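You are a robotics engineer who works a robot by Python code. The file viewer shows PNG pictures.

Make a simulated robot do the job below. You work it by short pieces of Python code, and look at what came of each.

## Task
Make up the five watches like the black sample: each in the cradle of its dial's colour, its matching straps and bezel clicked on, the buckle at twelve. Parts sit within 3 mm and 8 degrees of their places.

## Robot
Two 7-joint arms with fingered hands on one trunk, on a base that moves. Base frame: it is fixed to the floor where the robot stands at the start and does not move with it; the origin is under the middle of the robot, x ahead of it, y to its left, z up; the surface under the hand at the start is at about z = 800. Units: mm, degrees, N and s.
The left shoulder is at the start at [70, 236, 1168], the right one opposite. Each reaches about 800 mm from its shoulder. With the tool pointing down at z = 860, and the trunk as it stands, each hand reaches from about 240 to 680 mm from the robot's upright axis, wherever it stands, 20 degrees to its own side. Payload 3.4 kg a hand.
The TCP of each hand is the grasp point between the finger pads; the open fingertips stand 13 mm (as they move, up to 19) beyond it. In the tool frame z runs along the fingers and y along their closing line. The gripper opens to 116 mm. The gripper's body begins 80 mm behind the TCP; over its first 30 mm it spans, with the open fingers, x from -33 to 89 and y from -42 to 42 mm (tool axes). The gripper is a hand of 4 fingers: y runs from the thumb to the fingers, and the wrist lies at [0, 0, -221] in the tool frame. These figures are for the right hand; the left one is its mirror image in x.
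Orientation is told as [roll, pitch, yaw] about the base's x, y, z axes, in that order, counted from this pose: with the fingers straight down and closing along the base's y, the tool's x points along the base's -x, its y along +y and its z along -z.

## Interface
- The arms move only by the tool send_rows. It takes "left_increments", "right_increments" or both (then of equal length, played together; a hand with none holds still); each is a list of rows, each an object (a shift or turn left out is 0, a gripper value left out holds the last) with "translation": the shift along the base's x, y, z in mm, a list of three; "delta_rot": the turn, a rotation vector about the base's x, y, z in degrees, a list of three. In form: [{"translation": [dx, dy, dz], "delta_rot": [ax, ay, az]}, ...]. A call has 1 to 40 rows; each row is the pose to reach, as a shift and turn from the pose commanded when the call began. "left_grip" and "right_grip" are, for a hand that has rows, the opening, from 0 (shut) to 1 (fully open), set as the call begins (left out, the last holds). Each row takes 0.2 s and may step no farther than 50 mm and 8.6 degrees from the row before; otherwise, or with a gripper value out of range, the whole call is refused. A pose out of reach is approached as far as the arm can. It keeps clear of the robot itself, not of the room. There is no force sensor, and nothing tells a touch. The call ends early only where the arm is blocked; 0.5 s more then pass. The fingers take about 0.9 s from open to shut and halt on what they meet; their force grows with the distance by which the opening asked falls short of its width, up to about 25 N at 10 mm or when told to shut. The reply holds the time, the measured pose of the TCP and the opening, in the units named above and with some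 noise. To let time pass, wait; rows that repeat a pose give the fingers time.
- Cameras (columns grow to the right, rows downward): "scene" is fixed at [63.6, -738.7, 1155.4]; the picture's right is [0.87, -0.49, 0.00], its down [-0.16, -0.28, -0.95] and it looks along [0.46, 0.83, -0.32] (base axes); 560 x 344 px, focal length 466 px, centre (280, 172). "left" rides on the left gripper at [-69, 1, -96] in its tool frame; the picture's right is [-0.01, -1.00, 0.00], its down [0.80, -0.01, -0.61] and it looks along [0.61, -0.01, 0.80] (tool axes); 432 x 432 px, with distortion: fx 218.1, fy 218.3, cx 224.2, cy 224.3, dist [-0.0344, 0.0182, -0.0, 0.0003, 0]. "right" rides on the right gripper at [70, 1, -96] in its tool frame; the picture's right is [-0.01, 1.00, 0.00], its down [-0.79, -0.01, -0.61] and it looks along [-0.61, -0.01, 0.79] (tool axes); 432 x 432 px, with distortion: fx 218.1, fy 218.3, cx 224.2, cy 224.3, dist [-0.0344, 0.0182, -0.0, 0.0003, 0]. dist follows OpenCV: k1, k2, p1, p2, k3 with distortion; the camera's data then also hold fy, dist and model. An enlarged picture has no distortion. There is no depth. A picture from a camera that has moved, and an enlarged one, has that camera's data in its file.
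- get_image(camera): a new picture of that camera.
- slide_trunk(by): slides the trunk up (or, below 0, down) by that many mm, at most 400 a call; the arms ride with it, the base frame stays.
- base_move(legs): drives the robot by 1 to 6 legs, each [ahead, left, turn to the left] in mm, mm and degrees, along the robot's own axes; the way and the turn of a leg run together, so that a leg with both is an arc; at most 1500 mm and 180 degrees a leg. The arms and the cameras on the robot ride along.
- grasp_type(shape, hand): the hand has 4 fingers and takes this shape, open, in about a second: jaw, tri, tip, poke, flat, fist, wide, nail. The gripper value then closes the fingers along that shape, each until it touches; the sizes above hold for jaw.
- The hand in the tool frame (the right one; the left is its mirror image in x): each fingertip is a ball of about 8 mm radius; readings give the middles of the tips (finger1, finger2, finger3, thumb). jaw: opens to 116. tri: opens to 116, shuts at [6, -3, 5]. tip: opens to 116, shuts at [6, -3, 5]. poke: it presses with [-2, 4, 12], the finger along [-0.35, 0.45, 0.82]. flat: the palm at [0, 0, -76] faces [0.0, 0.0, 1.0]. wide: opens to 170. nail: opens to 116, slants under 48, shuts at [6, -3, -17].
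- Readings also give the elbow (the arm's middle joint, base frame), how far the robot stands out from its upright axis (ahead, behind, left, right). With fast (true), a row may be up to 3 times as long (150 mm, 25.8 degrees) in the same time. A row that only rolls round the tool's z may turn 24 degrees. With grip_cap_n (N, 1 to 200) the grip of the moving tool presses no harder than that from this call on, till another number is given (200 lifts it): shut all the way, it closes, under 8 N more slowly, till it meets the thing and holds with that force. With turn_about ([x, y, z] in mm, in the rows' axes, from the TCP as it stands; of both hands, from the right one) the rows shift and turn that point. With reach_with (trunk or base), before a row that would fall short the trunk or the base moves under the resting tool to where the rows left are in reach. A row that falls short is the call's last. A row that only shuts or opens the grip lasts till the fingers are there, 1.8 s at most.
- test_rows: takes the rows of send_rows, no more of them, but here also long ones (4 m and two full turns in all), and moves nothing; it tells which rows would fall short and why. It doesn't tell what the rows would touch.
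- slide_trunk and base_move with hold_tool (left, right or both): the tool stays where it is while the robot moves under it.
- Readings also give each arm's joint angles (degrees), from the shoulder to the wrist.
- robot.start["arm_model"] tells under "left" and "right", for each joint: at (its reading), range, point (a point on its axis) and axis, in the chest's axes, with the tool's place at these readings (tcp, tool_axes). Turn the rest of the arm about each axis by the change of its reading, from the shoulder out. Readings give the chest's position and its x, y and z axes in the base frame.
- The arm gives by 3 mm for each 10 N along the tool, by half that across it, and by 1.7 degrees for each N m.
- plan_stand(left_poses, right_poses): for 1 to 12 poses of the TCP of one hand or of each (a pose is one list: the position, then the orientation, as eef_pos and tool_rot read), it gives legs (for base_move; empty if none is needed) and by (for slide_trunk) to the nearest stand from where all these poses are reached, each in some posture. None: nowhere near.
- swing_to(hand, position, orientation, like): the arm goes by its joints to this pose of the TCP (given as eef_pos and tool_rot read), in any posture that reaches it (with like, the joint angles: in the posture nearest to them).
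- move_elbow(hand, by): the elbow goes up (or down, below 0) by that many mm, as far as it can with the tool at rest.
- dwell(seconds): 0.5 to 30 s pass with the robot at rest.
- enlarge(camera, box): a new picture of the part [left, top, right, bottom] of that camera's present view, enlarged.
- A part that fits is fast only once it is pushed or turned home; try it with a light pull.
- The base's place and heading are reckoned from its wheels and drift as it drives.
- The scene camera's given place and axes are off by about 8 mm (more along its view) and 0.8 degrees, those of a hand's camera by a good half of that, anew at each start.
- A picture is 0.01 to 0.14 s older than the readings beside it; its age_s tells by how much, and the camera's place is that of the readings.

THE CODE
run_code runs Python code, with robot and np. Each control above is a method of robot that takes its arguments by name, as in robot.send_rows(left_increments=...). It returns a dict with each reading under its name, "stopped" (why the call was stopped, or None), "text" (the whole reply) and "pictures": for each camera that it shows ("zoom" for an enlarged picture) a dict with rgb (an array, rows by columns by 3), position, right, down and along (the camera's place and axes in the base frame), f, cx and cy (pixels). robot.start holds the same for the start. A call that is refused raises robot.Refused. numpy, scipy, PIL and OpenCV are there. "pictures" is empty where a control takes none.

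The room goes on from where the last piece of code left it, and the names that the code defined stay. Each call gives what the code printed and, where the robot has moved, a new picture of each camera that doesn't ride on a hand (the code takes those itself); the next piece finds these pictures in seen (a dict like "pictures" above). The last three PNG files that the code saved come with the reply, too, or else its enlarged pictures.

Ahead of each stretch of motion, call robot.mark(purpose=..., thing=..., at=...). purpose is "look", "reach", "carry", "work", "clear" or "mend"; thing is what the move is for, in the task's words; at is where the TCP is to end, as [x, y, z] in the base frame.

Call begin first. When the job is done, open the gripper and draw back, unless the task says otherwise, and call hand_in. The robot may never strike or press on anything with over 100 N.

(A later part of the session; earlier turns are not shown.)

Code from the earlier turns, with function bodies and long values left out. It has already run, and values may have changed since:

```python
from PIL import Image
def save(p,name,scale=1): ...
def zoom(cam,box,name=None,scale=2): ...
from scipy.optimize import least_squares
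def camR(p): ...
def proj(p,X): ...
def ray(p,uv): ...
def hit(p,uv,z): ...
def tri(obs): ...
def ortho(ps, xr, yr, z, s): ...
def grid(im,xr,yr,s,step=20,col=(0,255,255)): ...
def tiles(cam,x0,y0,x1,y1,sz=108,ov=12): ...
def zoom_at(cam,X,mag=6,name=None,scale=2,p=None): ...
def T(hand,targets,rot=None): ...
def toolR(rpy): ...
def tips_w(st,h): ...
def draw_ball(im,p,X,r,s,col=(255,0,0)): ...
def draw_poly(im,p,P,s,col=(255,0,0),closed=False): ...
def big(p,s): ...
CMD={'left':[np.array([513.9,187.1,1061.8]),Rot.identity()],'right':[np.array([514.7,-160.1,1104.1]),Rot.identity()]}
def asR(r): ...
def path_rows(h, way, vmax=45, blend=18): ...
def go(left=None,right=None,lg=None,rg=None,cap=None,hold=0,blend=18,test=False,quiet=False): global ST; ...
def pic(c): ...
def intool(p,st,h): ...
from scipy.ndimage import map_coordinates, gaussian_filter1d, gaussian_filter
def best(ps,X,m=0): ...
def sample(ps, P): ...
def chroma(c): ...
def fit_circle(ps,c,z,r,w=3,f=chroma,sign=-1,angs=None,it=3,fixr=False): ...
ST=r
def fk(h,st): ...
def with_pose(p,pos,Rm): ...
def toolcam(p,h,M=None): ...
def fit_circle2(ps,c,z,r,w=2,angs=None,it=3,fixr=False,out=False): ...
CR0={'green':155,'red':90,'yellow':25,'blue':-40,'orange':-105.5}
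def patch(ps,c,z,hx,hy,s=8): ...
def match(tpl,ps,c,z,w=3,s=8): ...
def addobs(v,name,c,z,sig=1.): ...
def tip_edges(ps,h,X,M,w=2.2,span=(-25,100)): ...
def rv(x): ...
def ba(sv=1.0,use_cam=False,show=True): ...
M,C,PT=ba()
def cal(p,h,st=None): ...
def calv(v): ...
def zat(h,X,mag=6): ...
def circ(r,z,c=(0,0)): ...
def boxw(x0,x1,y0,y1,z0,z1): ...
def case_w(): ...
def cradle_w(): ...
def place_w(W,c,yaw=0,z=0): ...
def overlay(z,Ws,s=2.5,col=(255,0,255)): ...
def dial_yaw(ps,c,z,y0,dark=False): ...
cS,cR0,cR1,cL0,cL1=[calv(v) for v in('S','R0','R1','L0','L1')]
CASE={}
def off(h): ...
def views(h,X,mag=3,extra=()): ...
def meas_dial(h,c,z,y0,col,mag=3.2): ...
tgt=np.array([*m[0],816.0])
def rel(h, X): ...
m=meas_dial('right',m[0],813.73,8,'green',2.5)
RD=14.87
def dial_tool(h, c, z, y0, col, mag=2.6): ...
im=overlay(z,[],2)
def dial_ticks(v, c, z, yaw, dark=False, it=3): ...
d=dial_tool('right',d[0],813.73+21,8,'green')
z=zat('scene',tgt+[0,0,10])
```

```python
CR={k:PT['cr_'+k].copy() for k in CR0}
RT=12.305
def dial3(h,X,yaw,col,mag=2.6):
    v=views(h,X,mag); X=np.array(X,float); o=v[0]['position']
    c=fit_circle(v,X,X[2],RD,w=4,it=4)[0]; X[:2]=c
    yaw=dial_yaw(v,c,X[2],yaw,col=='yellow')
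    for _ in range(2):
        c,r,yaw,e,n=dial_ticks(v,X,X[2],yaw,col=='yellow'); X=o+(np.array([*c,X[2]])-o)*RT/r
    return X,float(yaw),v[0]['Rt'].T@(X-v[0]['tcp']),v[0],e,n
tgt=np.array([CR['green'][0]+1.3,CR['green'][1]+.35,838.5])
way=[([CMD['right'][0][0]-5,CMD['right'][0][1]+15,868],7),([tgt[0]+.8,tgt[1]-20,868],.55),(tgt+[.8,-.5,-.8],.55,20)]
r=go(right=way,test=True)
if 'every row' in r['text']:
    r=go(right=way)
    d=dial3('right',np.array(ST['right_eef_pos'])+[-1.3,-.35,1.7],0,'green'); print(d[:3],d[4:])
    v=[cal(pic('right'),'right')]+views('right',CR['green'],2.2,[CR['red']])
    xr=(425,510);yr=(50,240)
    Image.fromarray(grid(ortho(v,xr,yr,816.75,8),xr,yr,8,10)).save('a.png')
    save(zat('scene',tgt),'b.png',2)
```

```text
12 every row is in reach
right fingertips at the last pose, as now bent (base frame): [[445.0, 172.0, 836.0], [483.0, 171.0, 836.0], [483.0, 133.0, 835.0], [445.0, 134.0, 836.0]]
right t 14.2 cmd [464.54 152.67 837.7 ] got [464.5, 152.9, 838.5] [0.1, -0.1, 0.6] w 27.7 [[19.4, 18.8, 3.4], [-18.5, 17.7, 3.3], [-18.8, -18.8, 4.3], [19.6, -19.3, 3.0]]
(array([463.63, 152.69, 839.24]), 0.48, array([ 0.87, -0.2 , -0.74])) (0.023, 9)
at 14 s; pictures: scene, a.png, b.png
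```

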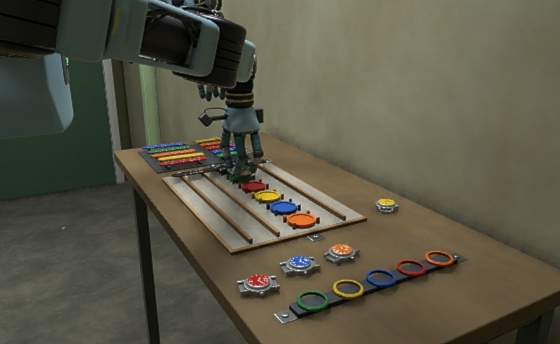

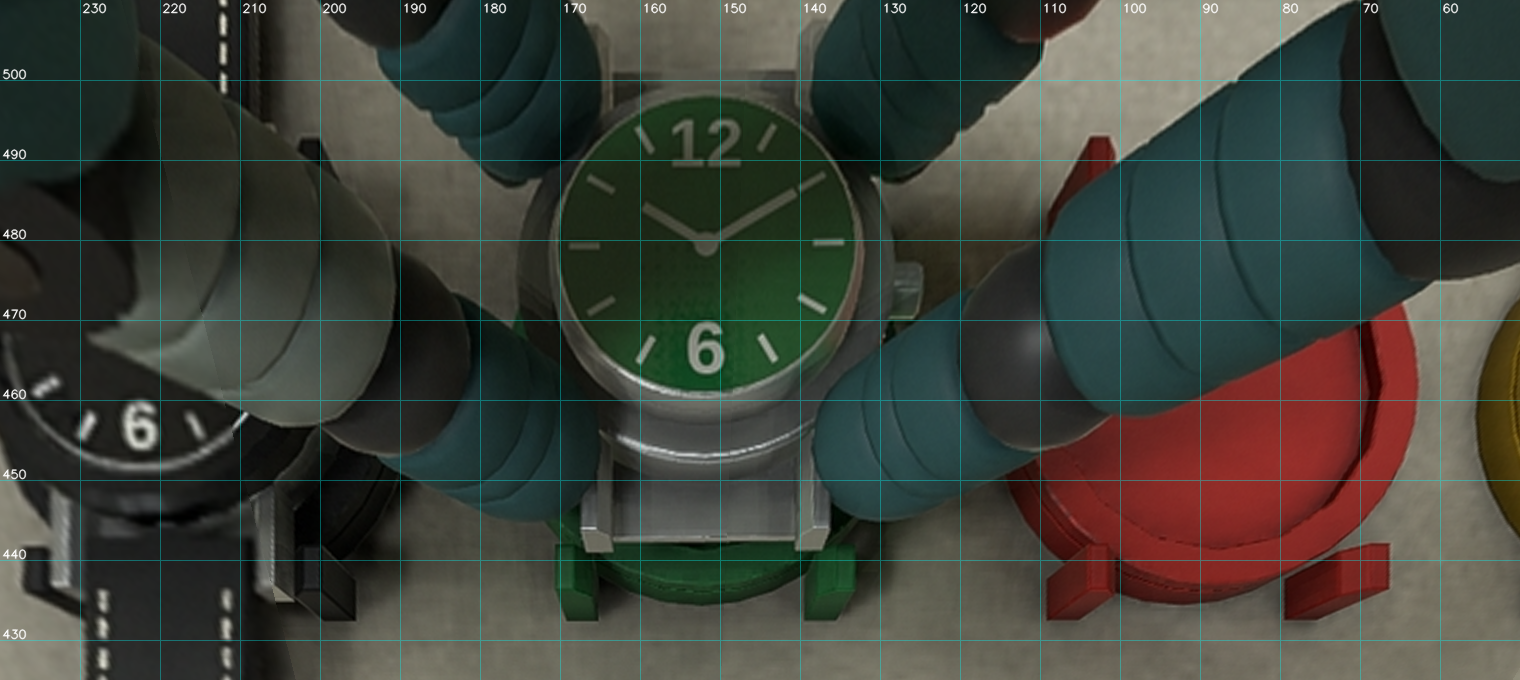

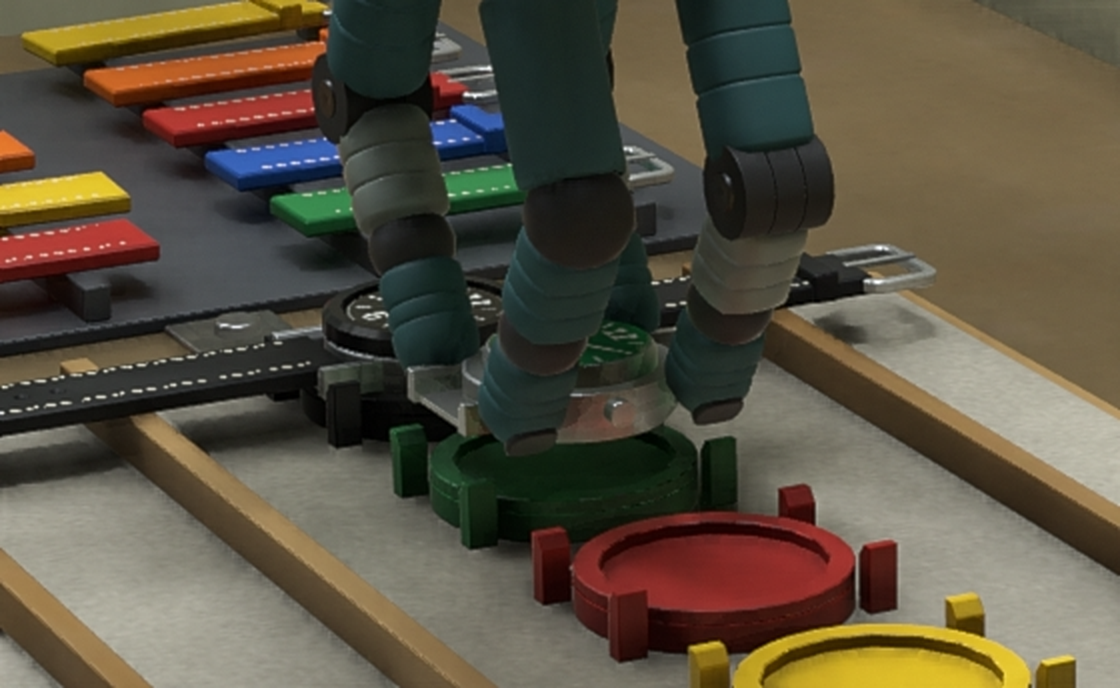

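```python
def edge_fit(v,segs,w=1.5,it=4,dz=True,q0=(0,0,0,0),piv=None,yawp=.15,zp=3.,sg=3,show=None):
    # segs: list of (points Nx3, normals Nx3); fits shift xyz + yaw about piv to the strongest edges
    P0=np.vstack([s[0] for s in segs]);N0=np.vstack([s[1] for s in segs]); piv=P0.mean(0) if piv is None else np.array(piv,float); q=np.array(q0,float); o=v[0]['position']
    tf=lambda q:((P0-piv)@rv([0,0,q[3]]).T+piv+q[:3],N0@rv([0,0,q[3]]).T)
    for k in range(it):
        P,N=tf(q); ts=np.arange(-w,w+.01,.04); S=P[:,None]+ts[None,:,None]*N[:,None]
        g=np.linalg.norm(gaussian_filter1d(np.log(sample(v,S)+15),sg,axis=1,order=1),axis=-1); ok=~np.isnan(g).any(1); g=np.nan_to_num(g); i=g.argmax(1)
        ok&=(i>1)&(i<len(ts)-2)&(g.max(1)>.004); E=S[np.arange(len(P)),i][ok]
        def f(q):
            P,N=tf(q);P=P[ok];N=N[ok]; X=o+(E-o)*((P[:,2]-o[2])/(E[:,2]-o[2]))[:,None]
            return np.concatenate([((X-P)*N).sum(1),[.1*q[2]/(zp if dz else .001),.1*(q[3]-q0[3])/yawp]])
        s=least_squares(f,q,loss='cauchy',f_scale=.08); q=s.x; w=max(w*.55,.4)
    if show:
        for j,z in enumerate(v[:show]): pass
    return q,round(float(np.median(np.abs(s.fun))),3),int(ok.sum()),len(ok)
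def arc(c,r,z,a0,a1,st=2):
    a=np.radians(np.arange(a0,a1,st)); n=np.stack([np.cos(a),np.sin(a),0*a],1); return (np.array([c[0],c[1],z])+r*n,n)
def line(p0,p1,st=.7):
    p0=np.array(p0,float);p1=np.array(p1,float);n=max(int(np.linalg.norm(p1-p0)/st),2); d=(p1-p0)/np.linalg.norm(p1-p0)
    return (p0+np.linspace(0,1,n)[:,None]*(p1-p0),np.tile([-d[1],d[0],0],(n,1)))
for nm,vv in(('R0',cR0[1:]),('L0',cL0[1:])):
    print(nm,[fit_circle2(vv,CR[k],816.75,25,w=.8)[:2] for k in('red','yellow')],[fit_circle2(vv,CR[k],816.75,20.5,w=.8)[:2] for k in('red','yellow')])
v=views('right',CR['green']+[-15,0,0],3,[CR['red'],CR['yellow'],CR['blue']])
print(fit_circle2(v,CR['red']+[0,-1,0],816.75,25,w=1.5,angs=np.arange(130,290,2)),fit_circle2(v,CR['yellow']+[0,-1,0],816.75,25,w=1.5,angs=np.arange(100,330,2)))
segs=[arc(CR['green'],25,816.75,155,205),arc(CR['red'],25,816.75,165,290),arc(CR['yellow'],25,816.75,170,330)]
q=edge_fit(v,segs,piv=CR['green'],q0=(0,-.7,0,0));print(q)
z=v[0]; Image.fromarray(overlay(z,place_w(cradle_w(),CR['green']+q[0][:3],0,q[0][2]),2.5)).save('a.png')
z=zat('scene',tgt); Image.fromarray(overlay(z,place_w(case_w(),d[0]-q[0][:3],d[1],d[0][2]-q[0][2]-14),2.8)).save('b.png')
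print('case - cradle',d[0]-CR['green']-q[0][:3])
```

```text
R0 [(array([462.5 ,  88.88]), 24.84), (array([462.54,  24.81]), 24.81)] [(array([462.48,  88.63]), 20.4), (array([462.52,  24.66]), 20.36)]
L0 [(array([462.5 ,  88.78]), 24.86), (array([462.6 ,  24.88]), 24.85)] [(array([462.68,  88.97]), 20.48), (array([462.71,  25.01]), 20.4)]
(array([462.11,  87.88]), 25.13, 0.046, 78) (array([462.12,  23.27]), 25.31, 0.048, 27)
(array([-1.32, -0.63,  0.5 ,  0.54]), 0.04, 92, 168)
case - cradle [ 2.51  0.5  21.99]
at 14 s; pictures: a.png, b.png
```

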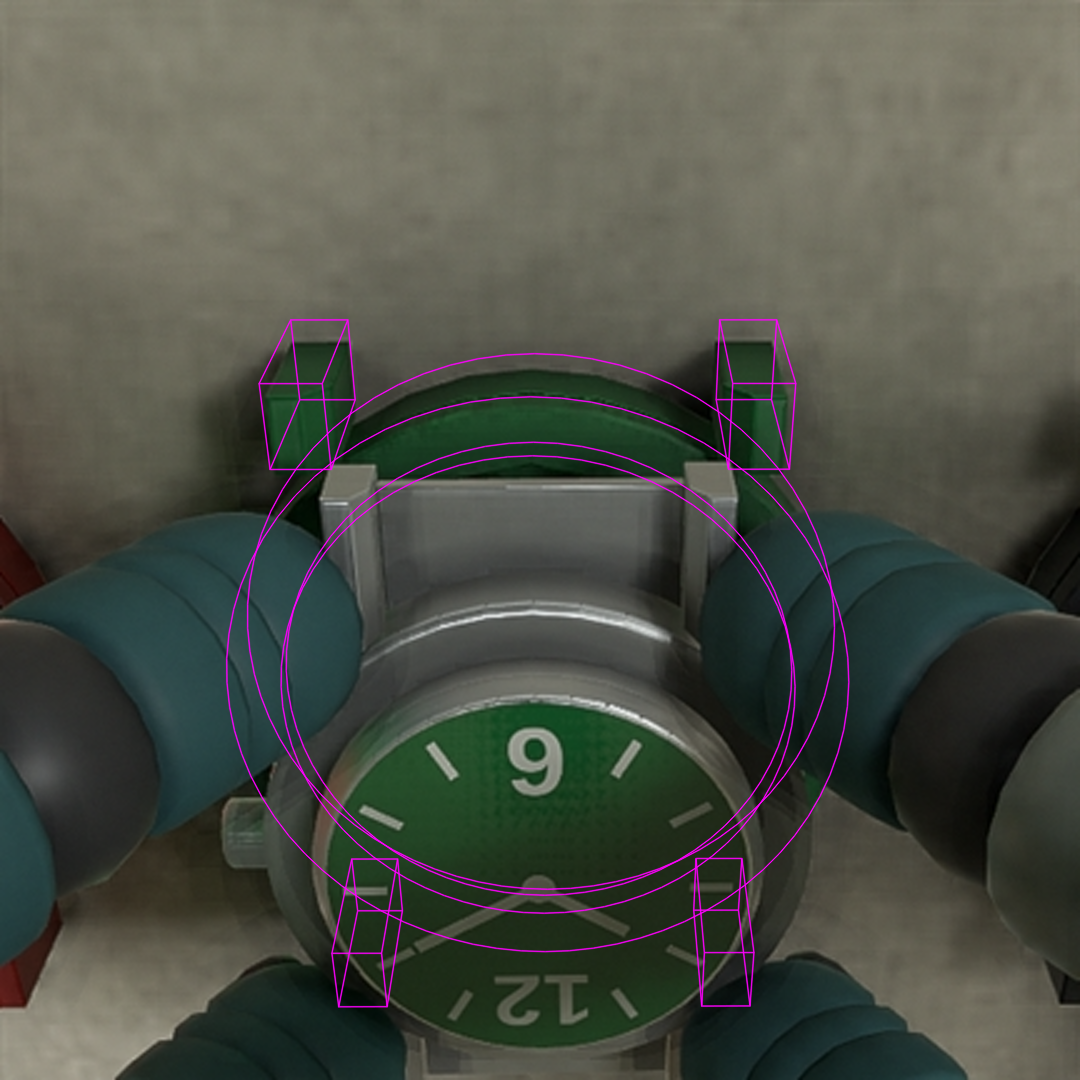

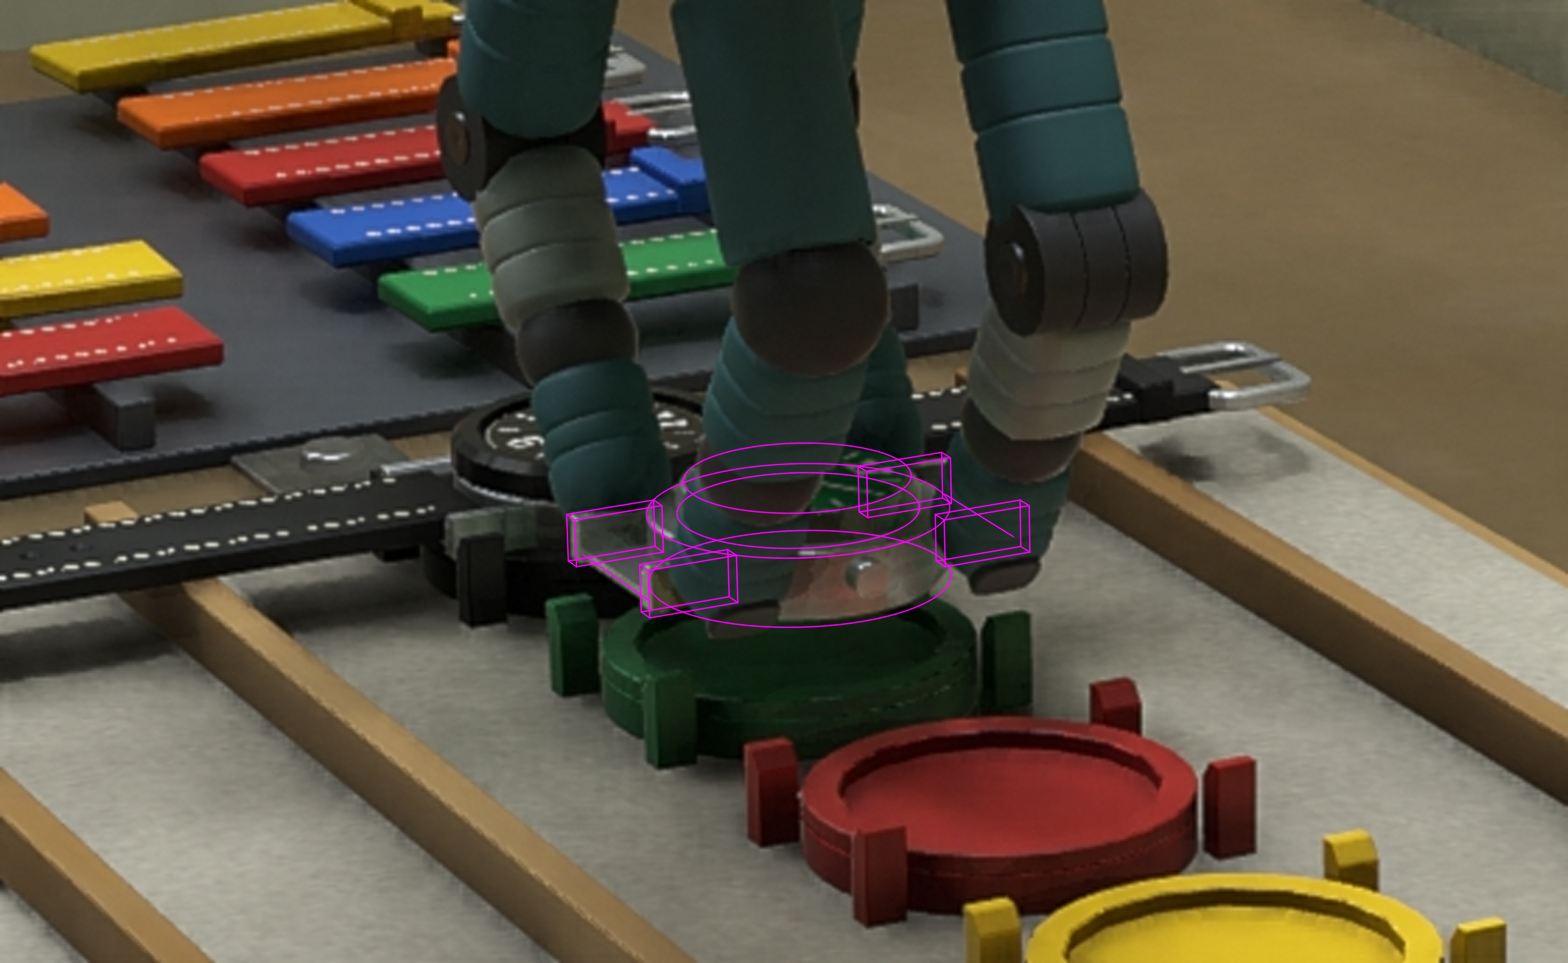

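```python
RC=24.83
def row_fit(h,k,others,q0=(0,0,0,0),w=1.2):
    v=views(h,CR[k]+[-15,0,0],3,[CR[j] for j in others]); segs=[]
    for j in others:
        s=CR[j][1]<CR[k][1]; near=abs(CR[j][1]-CR[k][1])<70
        segs.append(arc(CR[j],RC,816.75,190,290 if near else 330,1) if s else arc(CR[j],RC,816.75,70 if near else 30,170,1))
        segs.append(arc(CR[j],20.42,816.75,120,200,1) if s else arc(CR[j],20.42,816.75,160,240,1))
    return edge_fit(v,segs,piv=CR[k],q0=q0,w=w,yawp=.05),v
q,v=row_fit('right','green',['red','yellow'],q0=(-1,-.2,1.2,0));print(q); dd=d[0]-CR['green']-q[0][:3]; print(dd)
xr=(428,470);yr=(125,180)
c=CR['green']+q[0][:3]
# keep this view of the cradle's own near posts as a reference
REFV=(v,c.copy())
r=go(right=[(CMD['right'][0]+[-dd[0],-dd[1],-3],.15),(CMD['right'][0]+[-dd[0],-dd[1],-6.3],.15,3)],blend=1)
d=dial3('right',np.array(ST['right_eef_pos'])+[-.9,-.2,.7],0,'green'); print(d[:3],d[4:])
q,v=row_fit('right','green',['red','yellow'],q0=q[0],w=2);print(q); dd=d[0]-CR['green']-q[0][:3]; print(dd)
Image.fromarray(np.hstack([overlay(z,[circ(RC,816.75+q[0][2],CR[k]+q[0][:3]) for k in CR]+[circ(20.42,816.75+q[0][2],CR[k]+q[0][:3]) for k in CR],1.8) for z in v[1::-1]])).save('a.png')
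save(zat('scene',tgt),'b.png',2)
```

```text
(array([-1.12, -0.17,  1.33,  0.01]), 0.076, 218, 400)
[ 2.3   0.04 21.16]
right t 15.2 cmd [462.24 152.63 831.4 ] got [462.4, 155.7, 836.6] [0.1, -0.4, 0.2] w 23.1 [[19.3, 18.8, 4.9], [-19.5, 19.1, 4.4], [-19.1, -14.8, 3.4], [19.4, -18.5, 4.0]]
(array([452.72, 154.93, 846.  ]), 1.09, array([ 9.67, -0.72, -9.41])) (0.063, 9)
(array([-0.74,  1.27,  2.23,  0.22]), 0.06, 214, 400)
[-8.98  0.84 27.02]
at 15 s; pictures: scene, a.png, b.png
```

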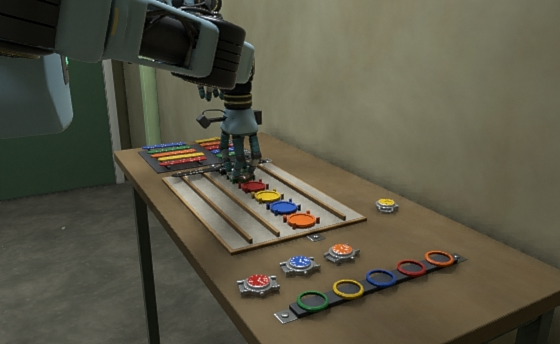

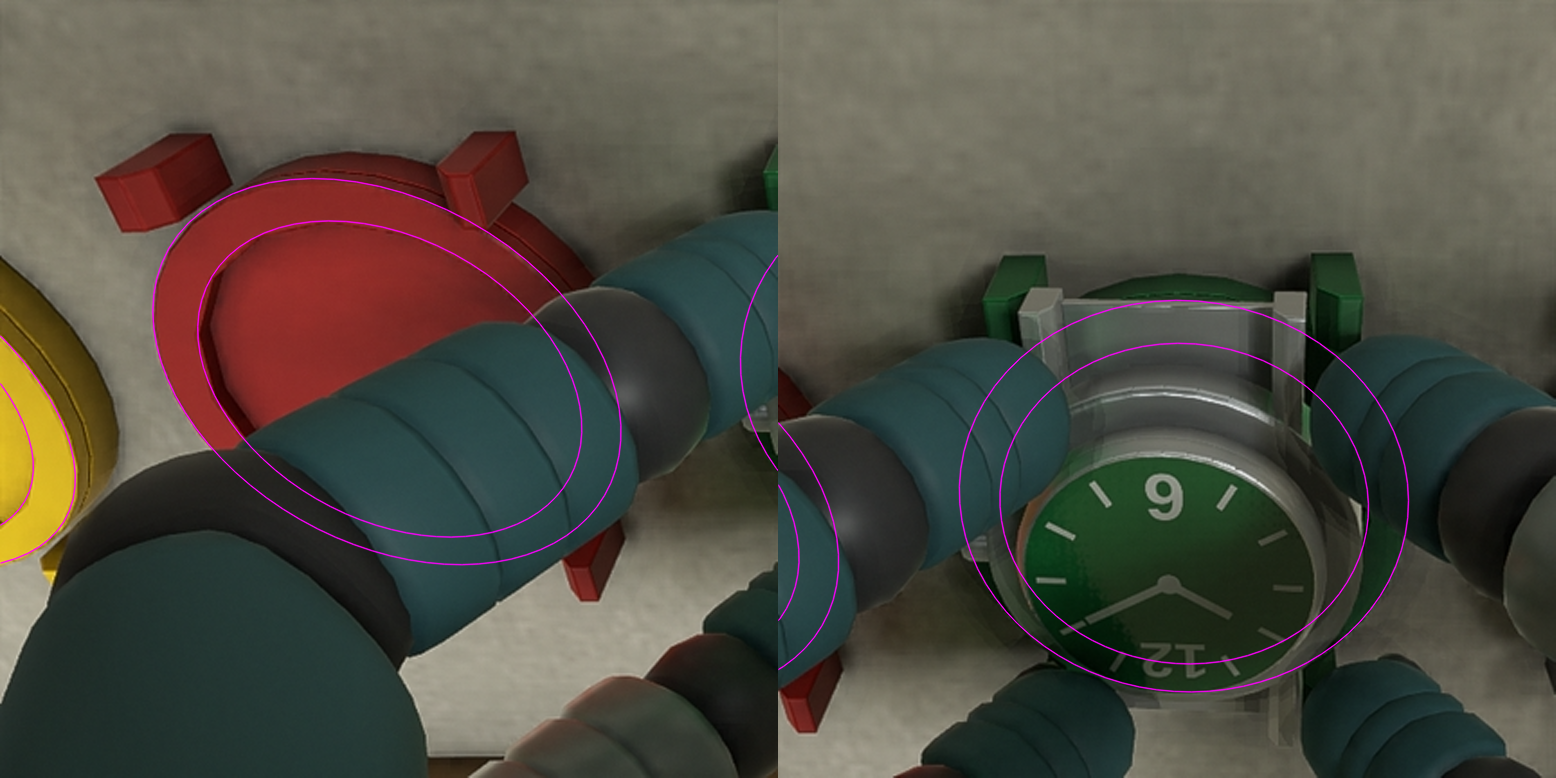

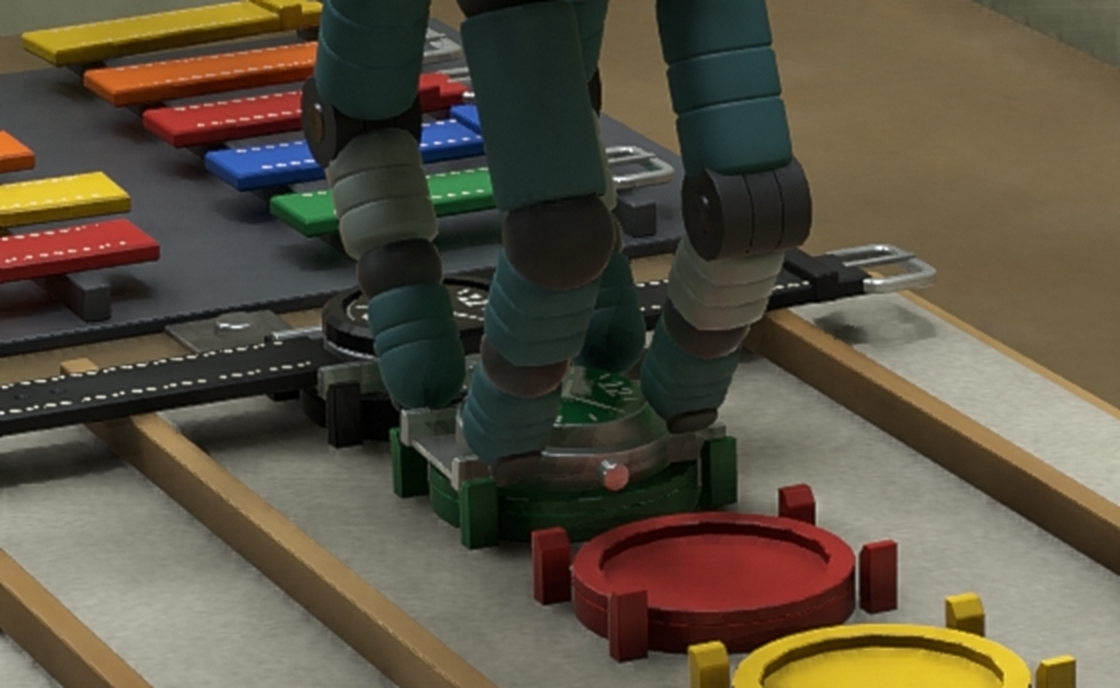

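```python
robot.mark(purpose='clear',thing='green watch case',at=[462,153,858])
r=go(right=[(CMD['right'][0]+[0,0,26],.15,10)],rg=44/116)
v=views('right',CR['green']+[0,0,8],2.6); save(v[0],'a.png',2)
save(zat('scene',tgt),'b.png',2)
d=dial3('right',CR['green']+[0,0,11.4],0,'green'); print(d[:3],d[4:])
q,v=row_fit('right','green',['red','yellow'],q0=(-1,0,1,0),w=2);print(q); dd=d[0]-CR['green']-q[0][:3]; print(dd)
```

```text
right t 17.3 cmd [462.24 152.63 857.4 ] got [460.9, 151.8, 859.6] [0.0, 0.0, 0.1] w 44.4 [[19.2, 30.0, 5.3], [-19.1, 30.1, 3.6], [-18.7, -29.7, 5.1], [19.7, -30.6, 4.0]]
(array([461.68, 152.99, 829.24]), 0.5, array([-0.75,  1.17, 30.36])) (0.021, 9)
(array([-0.59,  0.22,  0.93,  0.13]), 0.072, 313, 400)
[-0.18 -0.06 11.55]
at 17 s; pictures: scene, a.png, b.png
```

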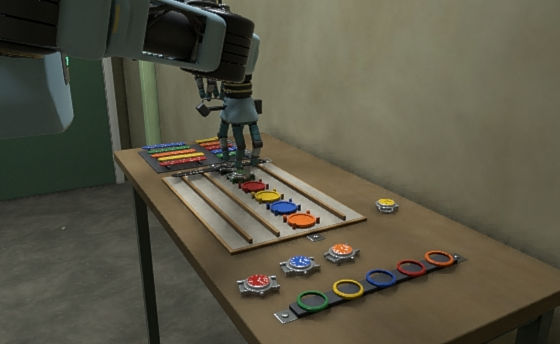

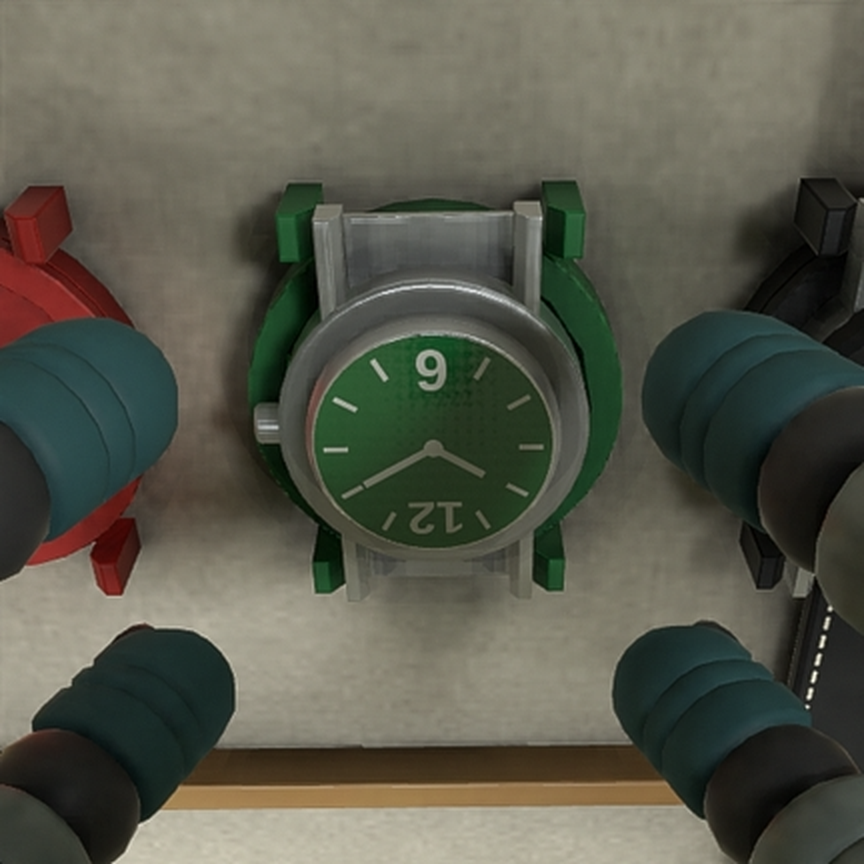

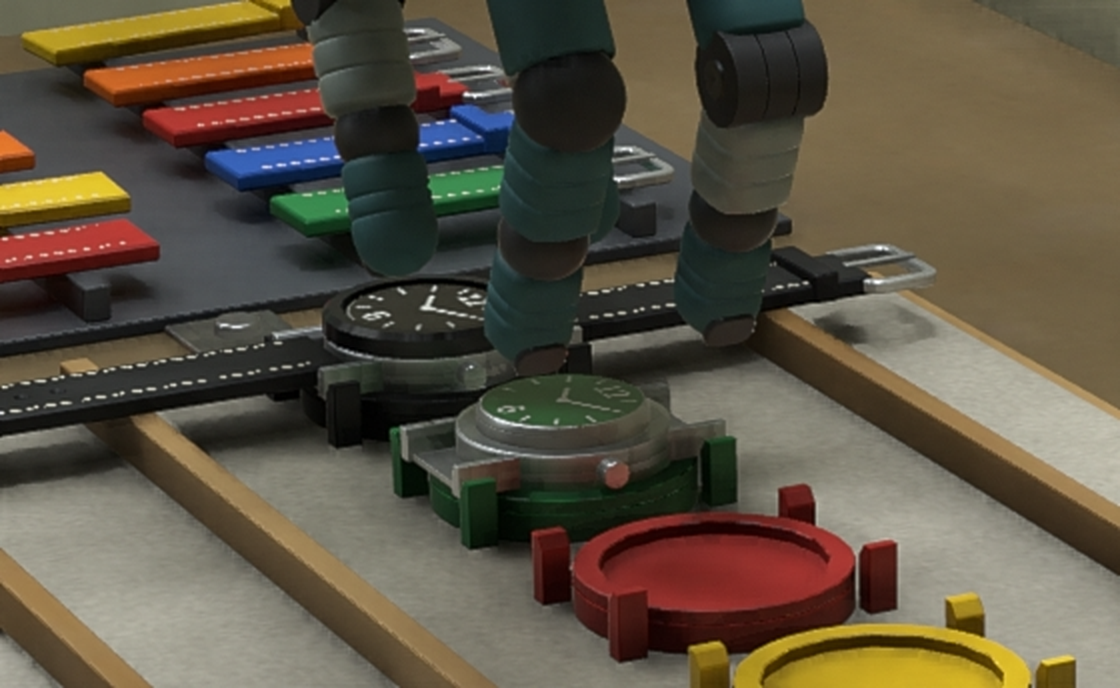

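```python
for k in CASE:
    v=cR0[1:] if k in('yellow',) else cS[1:]
    c,r_,yw,_,_=dial_ticks(v,CASE[k][0],813.73,CASE[k][1],k=='yellow'); CASE[k]=(np.array([*c,813.73]),float(yw))
def tilt(X,yaw): return yaw
def reach_case(k):
    X,yaw=CASE[k]; p=CMD['right'][0]; t=np.array([X[0]+.5,X[1],817.5]); u=(t-p)*[1,1,0]; u/=np.linalg.norm(u)
    robot.mark(purpose='reach',thing=k+' watch case',at=[X[0],X[1],812])
    go(right=[([*(p+u*30)[:2],max(p[2],868)],None),([t[0],t[1],866],yaw),(t,yaw,20)],rg=44/116)
    return look_case(k)
def look_case(k):
    X,yaw=CASE[k]; d=dial3('right',X,yaw,k); e=d[0]-np.array(ST['right_eef_pos']); print('dial',d[0],'yaw',d[1],'rel',e,'tool',d[2],d[4:]); return d,e
d,e=reach_case('red')
save(d[3],'a.png',2); save(zat('scene',CASE['red'][0]),'b.png',2.5)
```

```text
right t 21.4 cmd [ 310.2  -241.54  817.5 ] got [309.5, -242.4, 821.1] [-0.1, 0.2, -13.9] w 44.4 [[19.2, 30.0, 5.3], [-19.1, 30.1, 3.6], [-18.7, -29.7, 5.1], [19.7, -30.6, 4.0]]
dial [ 309.38 -240.92  816.24] yaw -13.95 rel [-0.12  1.48 -4.86] tool [0.46 1.41 4.86] (0.029, 9)
at 21 s; pictures: scene, a.png, b.png
```

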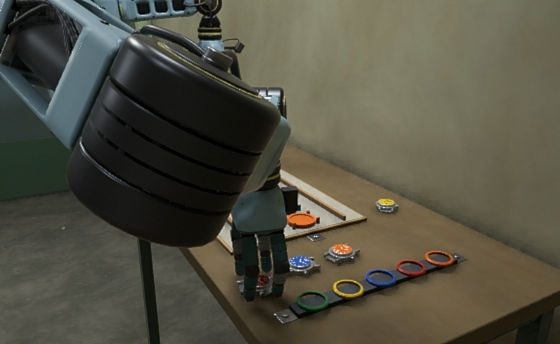

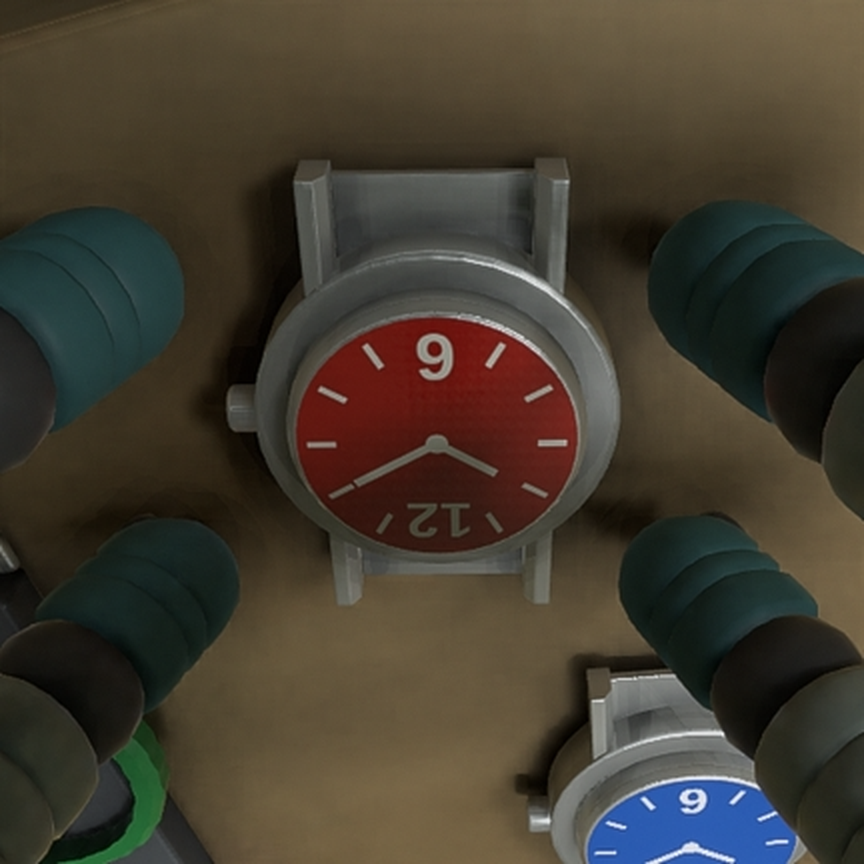

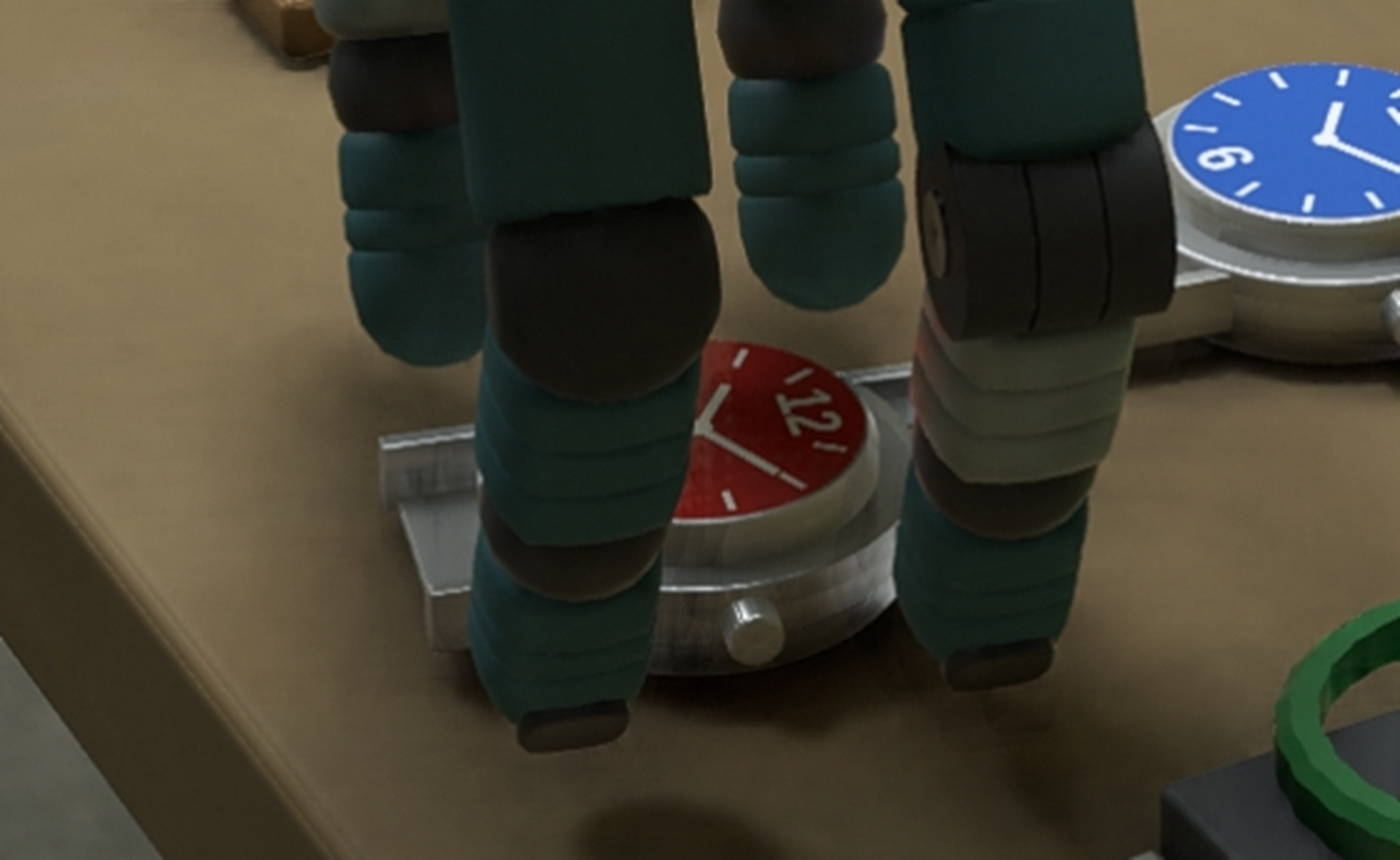

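```python
yaw=CASE['red'][1]
r=go(right=[(CMD['right'][0]+[e[0],e[1],-3],yaw,6),(CMD['right'][0]+[e[0],e[1],-9.5],yaw,4)],blend=1,rg=36/116)
d,e=look_case('red'); save(zat('scene',CASE['red'][0]),'a.png',2.5)
r=go(right=[],rg=23/116,cap=4)
d,e=look_case('red')
z=d[3]; im=overlay(z,[],2)
for X in tips_w(ST,'right'): draw_ball(im,z,X,8,2)
Image.fromarray(im).save('b.png'); save(zat('scene',CASE['red'][0]),'c.png',2.5)
```

```text
right t 22.6 cmd [ 310.08 -240.06  808.  ] got [308.4, -242.3, 813.2] [-0.2, 0.2, -13.9] w 33.9 [[19.1, 24.2, 4.4], [-18.9, 24.3, 4.4], [-19.7, -23.9, 4.3], [18.8, -25.5, 5.0]]
dial [ 308.28 -241.99  814.96] yaw -13.91 rel [-0.12  0.31  1.76] tool [ 0.2   0.27 -1.76] (0.023, 9)
right t 23.4 cmd [ 310.08 -240.06  808.  ] got [309.0, -241.7, 813.7] [-0.4, 0.1, -13.9] w 27.8 [[18.8, 21.1, 5.2], [-19.2, 20.8, 4.6], [-18.4, -19.0, 4.2], [18.6, -22.7, 6.0]]
dial [ 308.62 -241.12  815.4 ] yaw -13.34 rel [-0.38  0.58  1.7 ] tool [ 0.51  0.46 -1.7 ] (0.037, 9)
at 24 s; pictures: scene, a.png, b.png, c.png
```

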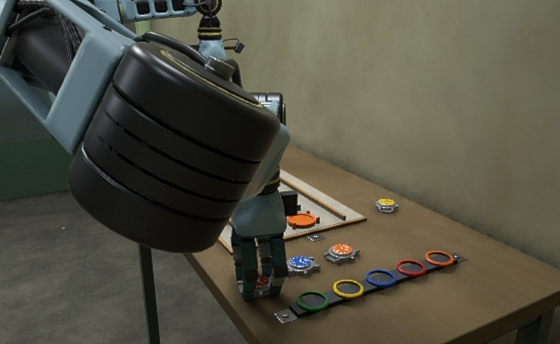

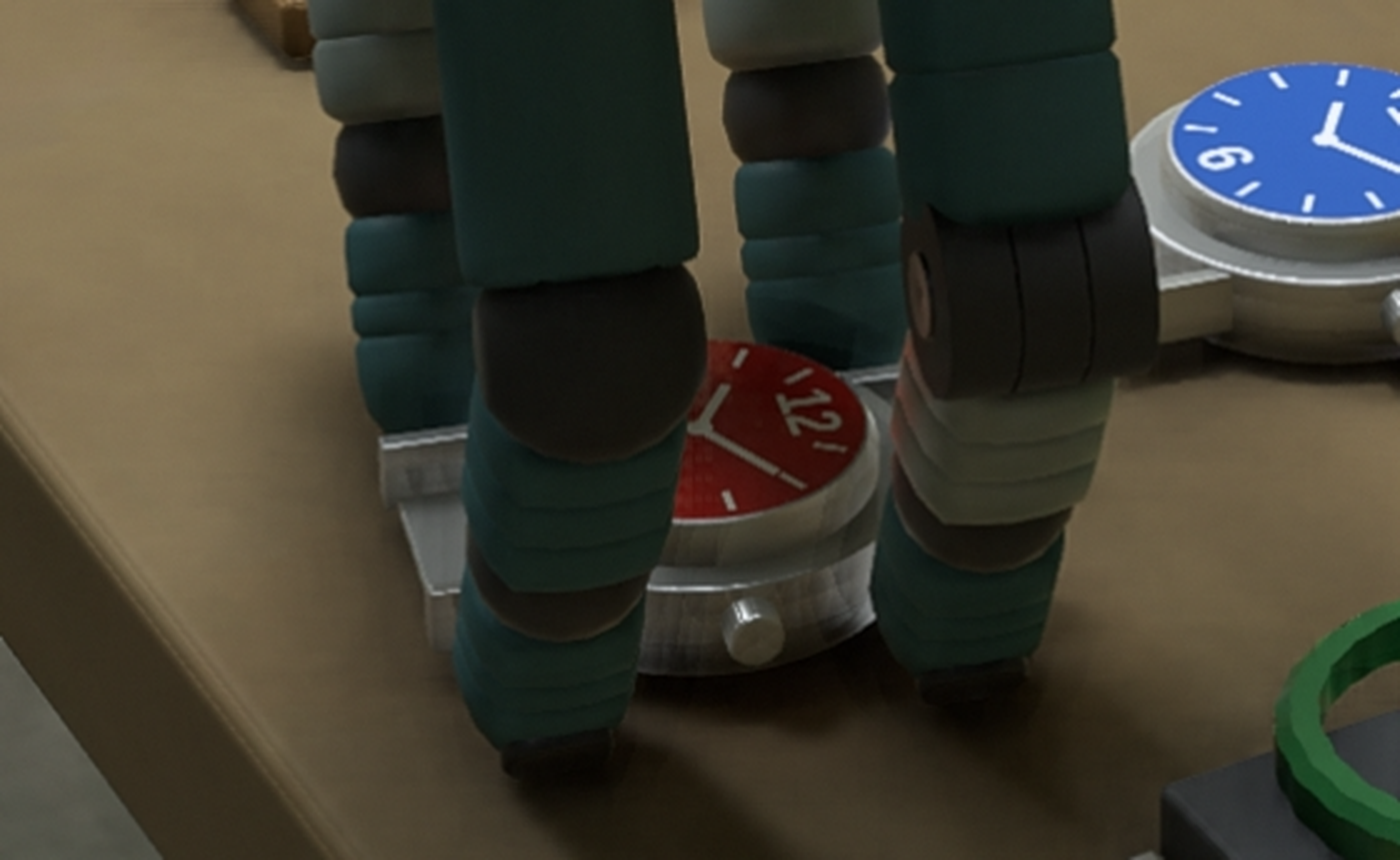

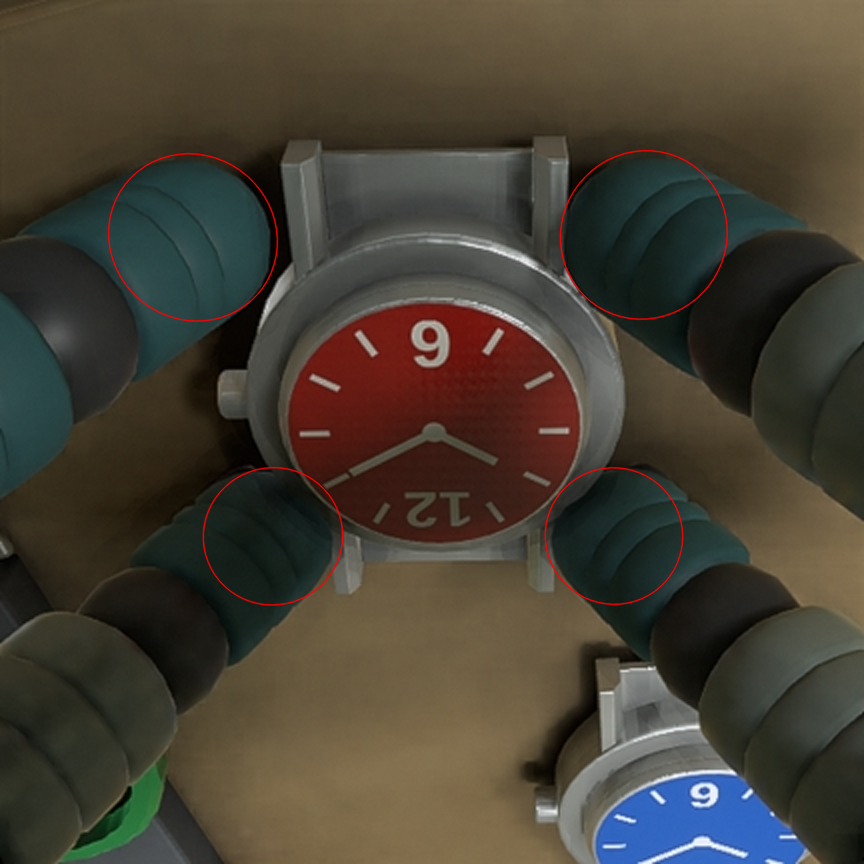

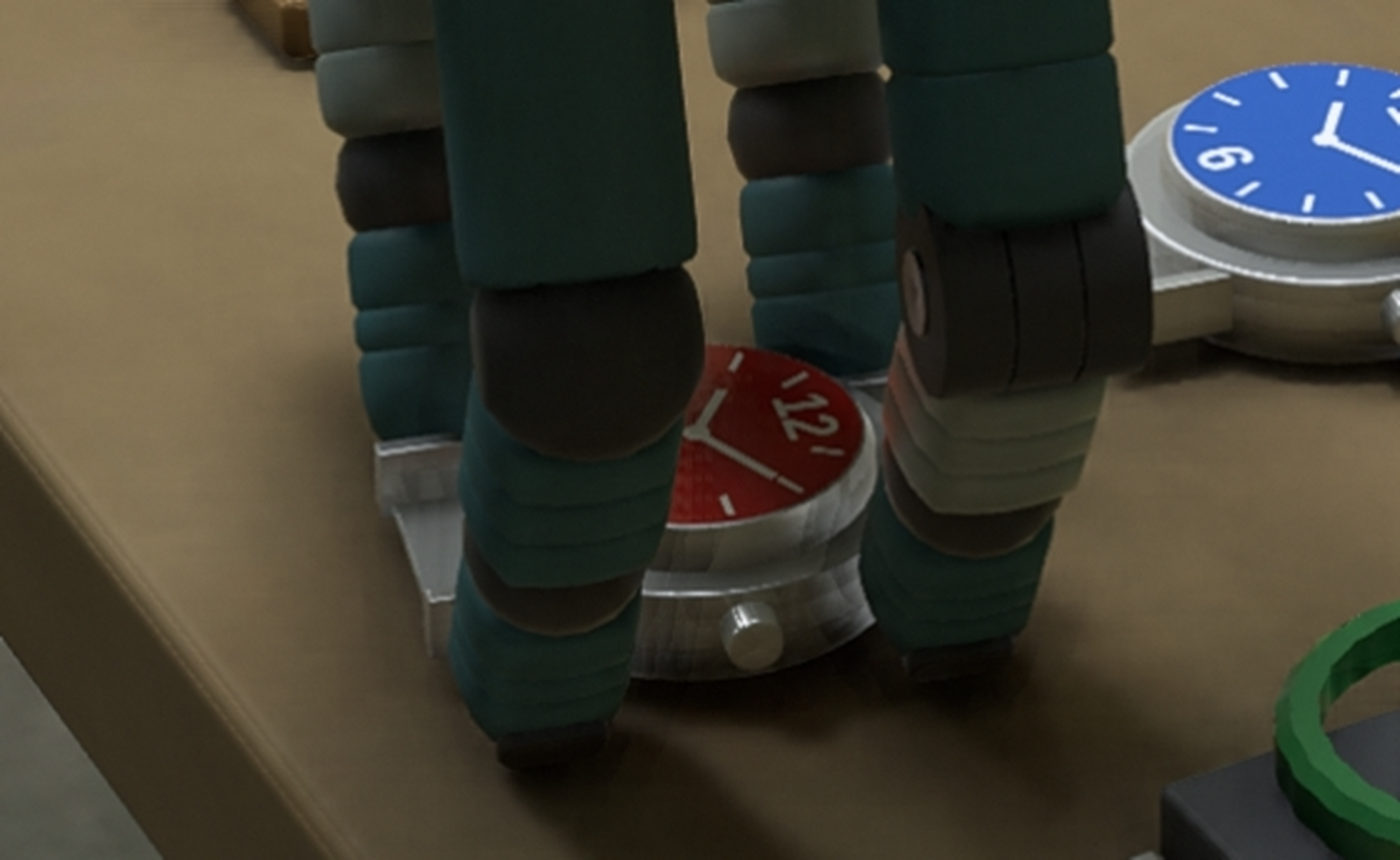

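```python
robot.mark(purpose='carry',thing='red watch case',at=[463,89,830])
r=go(right=[(CMD['right'][0]+[0,0,16],yaw,6)])
def inhand(k,yaw=None):
    yaw=ST['right_tool_rot'][2] if yaw is None else yaw
    d=dial3('right',np.array(ST['right_eef_pos'])+[-.3,0,1.5],yaw,k); print('in hand',d[2],'yaw',d[1],'fit',d[4:]); return d
d=inhand('red'); z=d[3]; im=overlay(z,[],2)
for X in tips_w(ST,'right'): draw_ball(im,z,X,8,2)
Image.fromarray(im).save('a.png'); save(zat('scene',CASE['red'][0]+[0,0,10]),'b.png',2.5)
```

```text
right t 24.6 cmd [ 310.08 -240.06  824.  ] got [310.5, -239.4, 826.7] [-0.1, 0.1, -14.0] w 25.9 [[19.1, 20.2, 4.0], [-19.0, 20.7, 4.0], [-19.2, -18.7, 4.1], [19.5, -20.4, 4.5]]
in hand [ 0.62  0.41 -1.98] yaw -12.65 fit (0.041, 9)
at 25 s; pictures: scene, a.png, b.png
```

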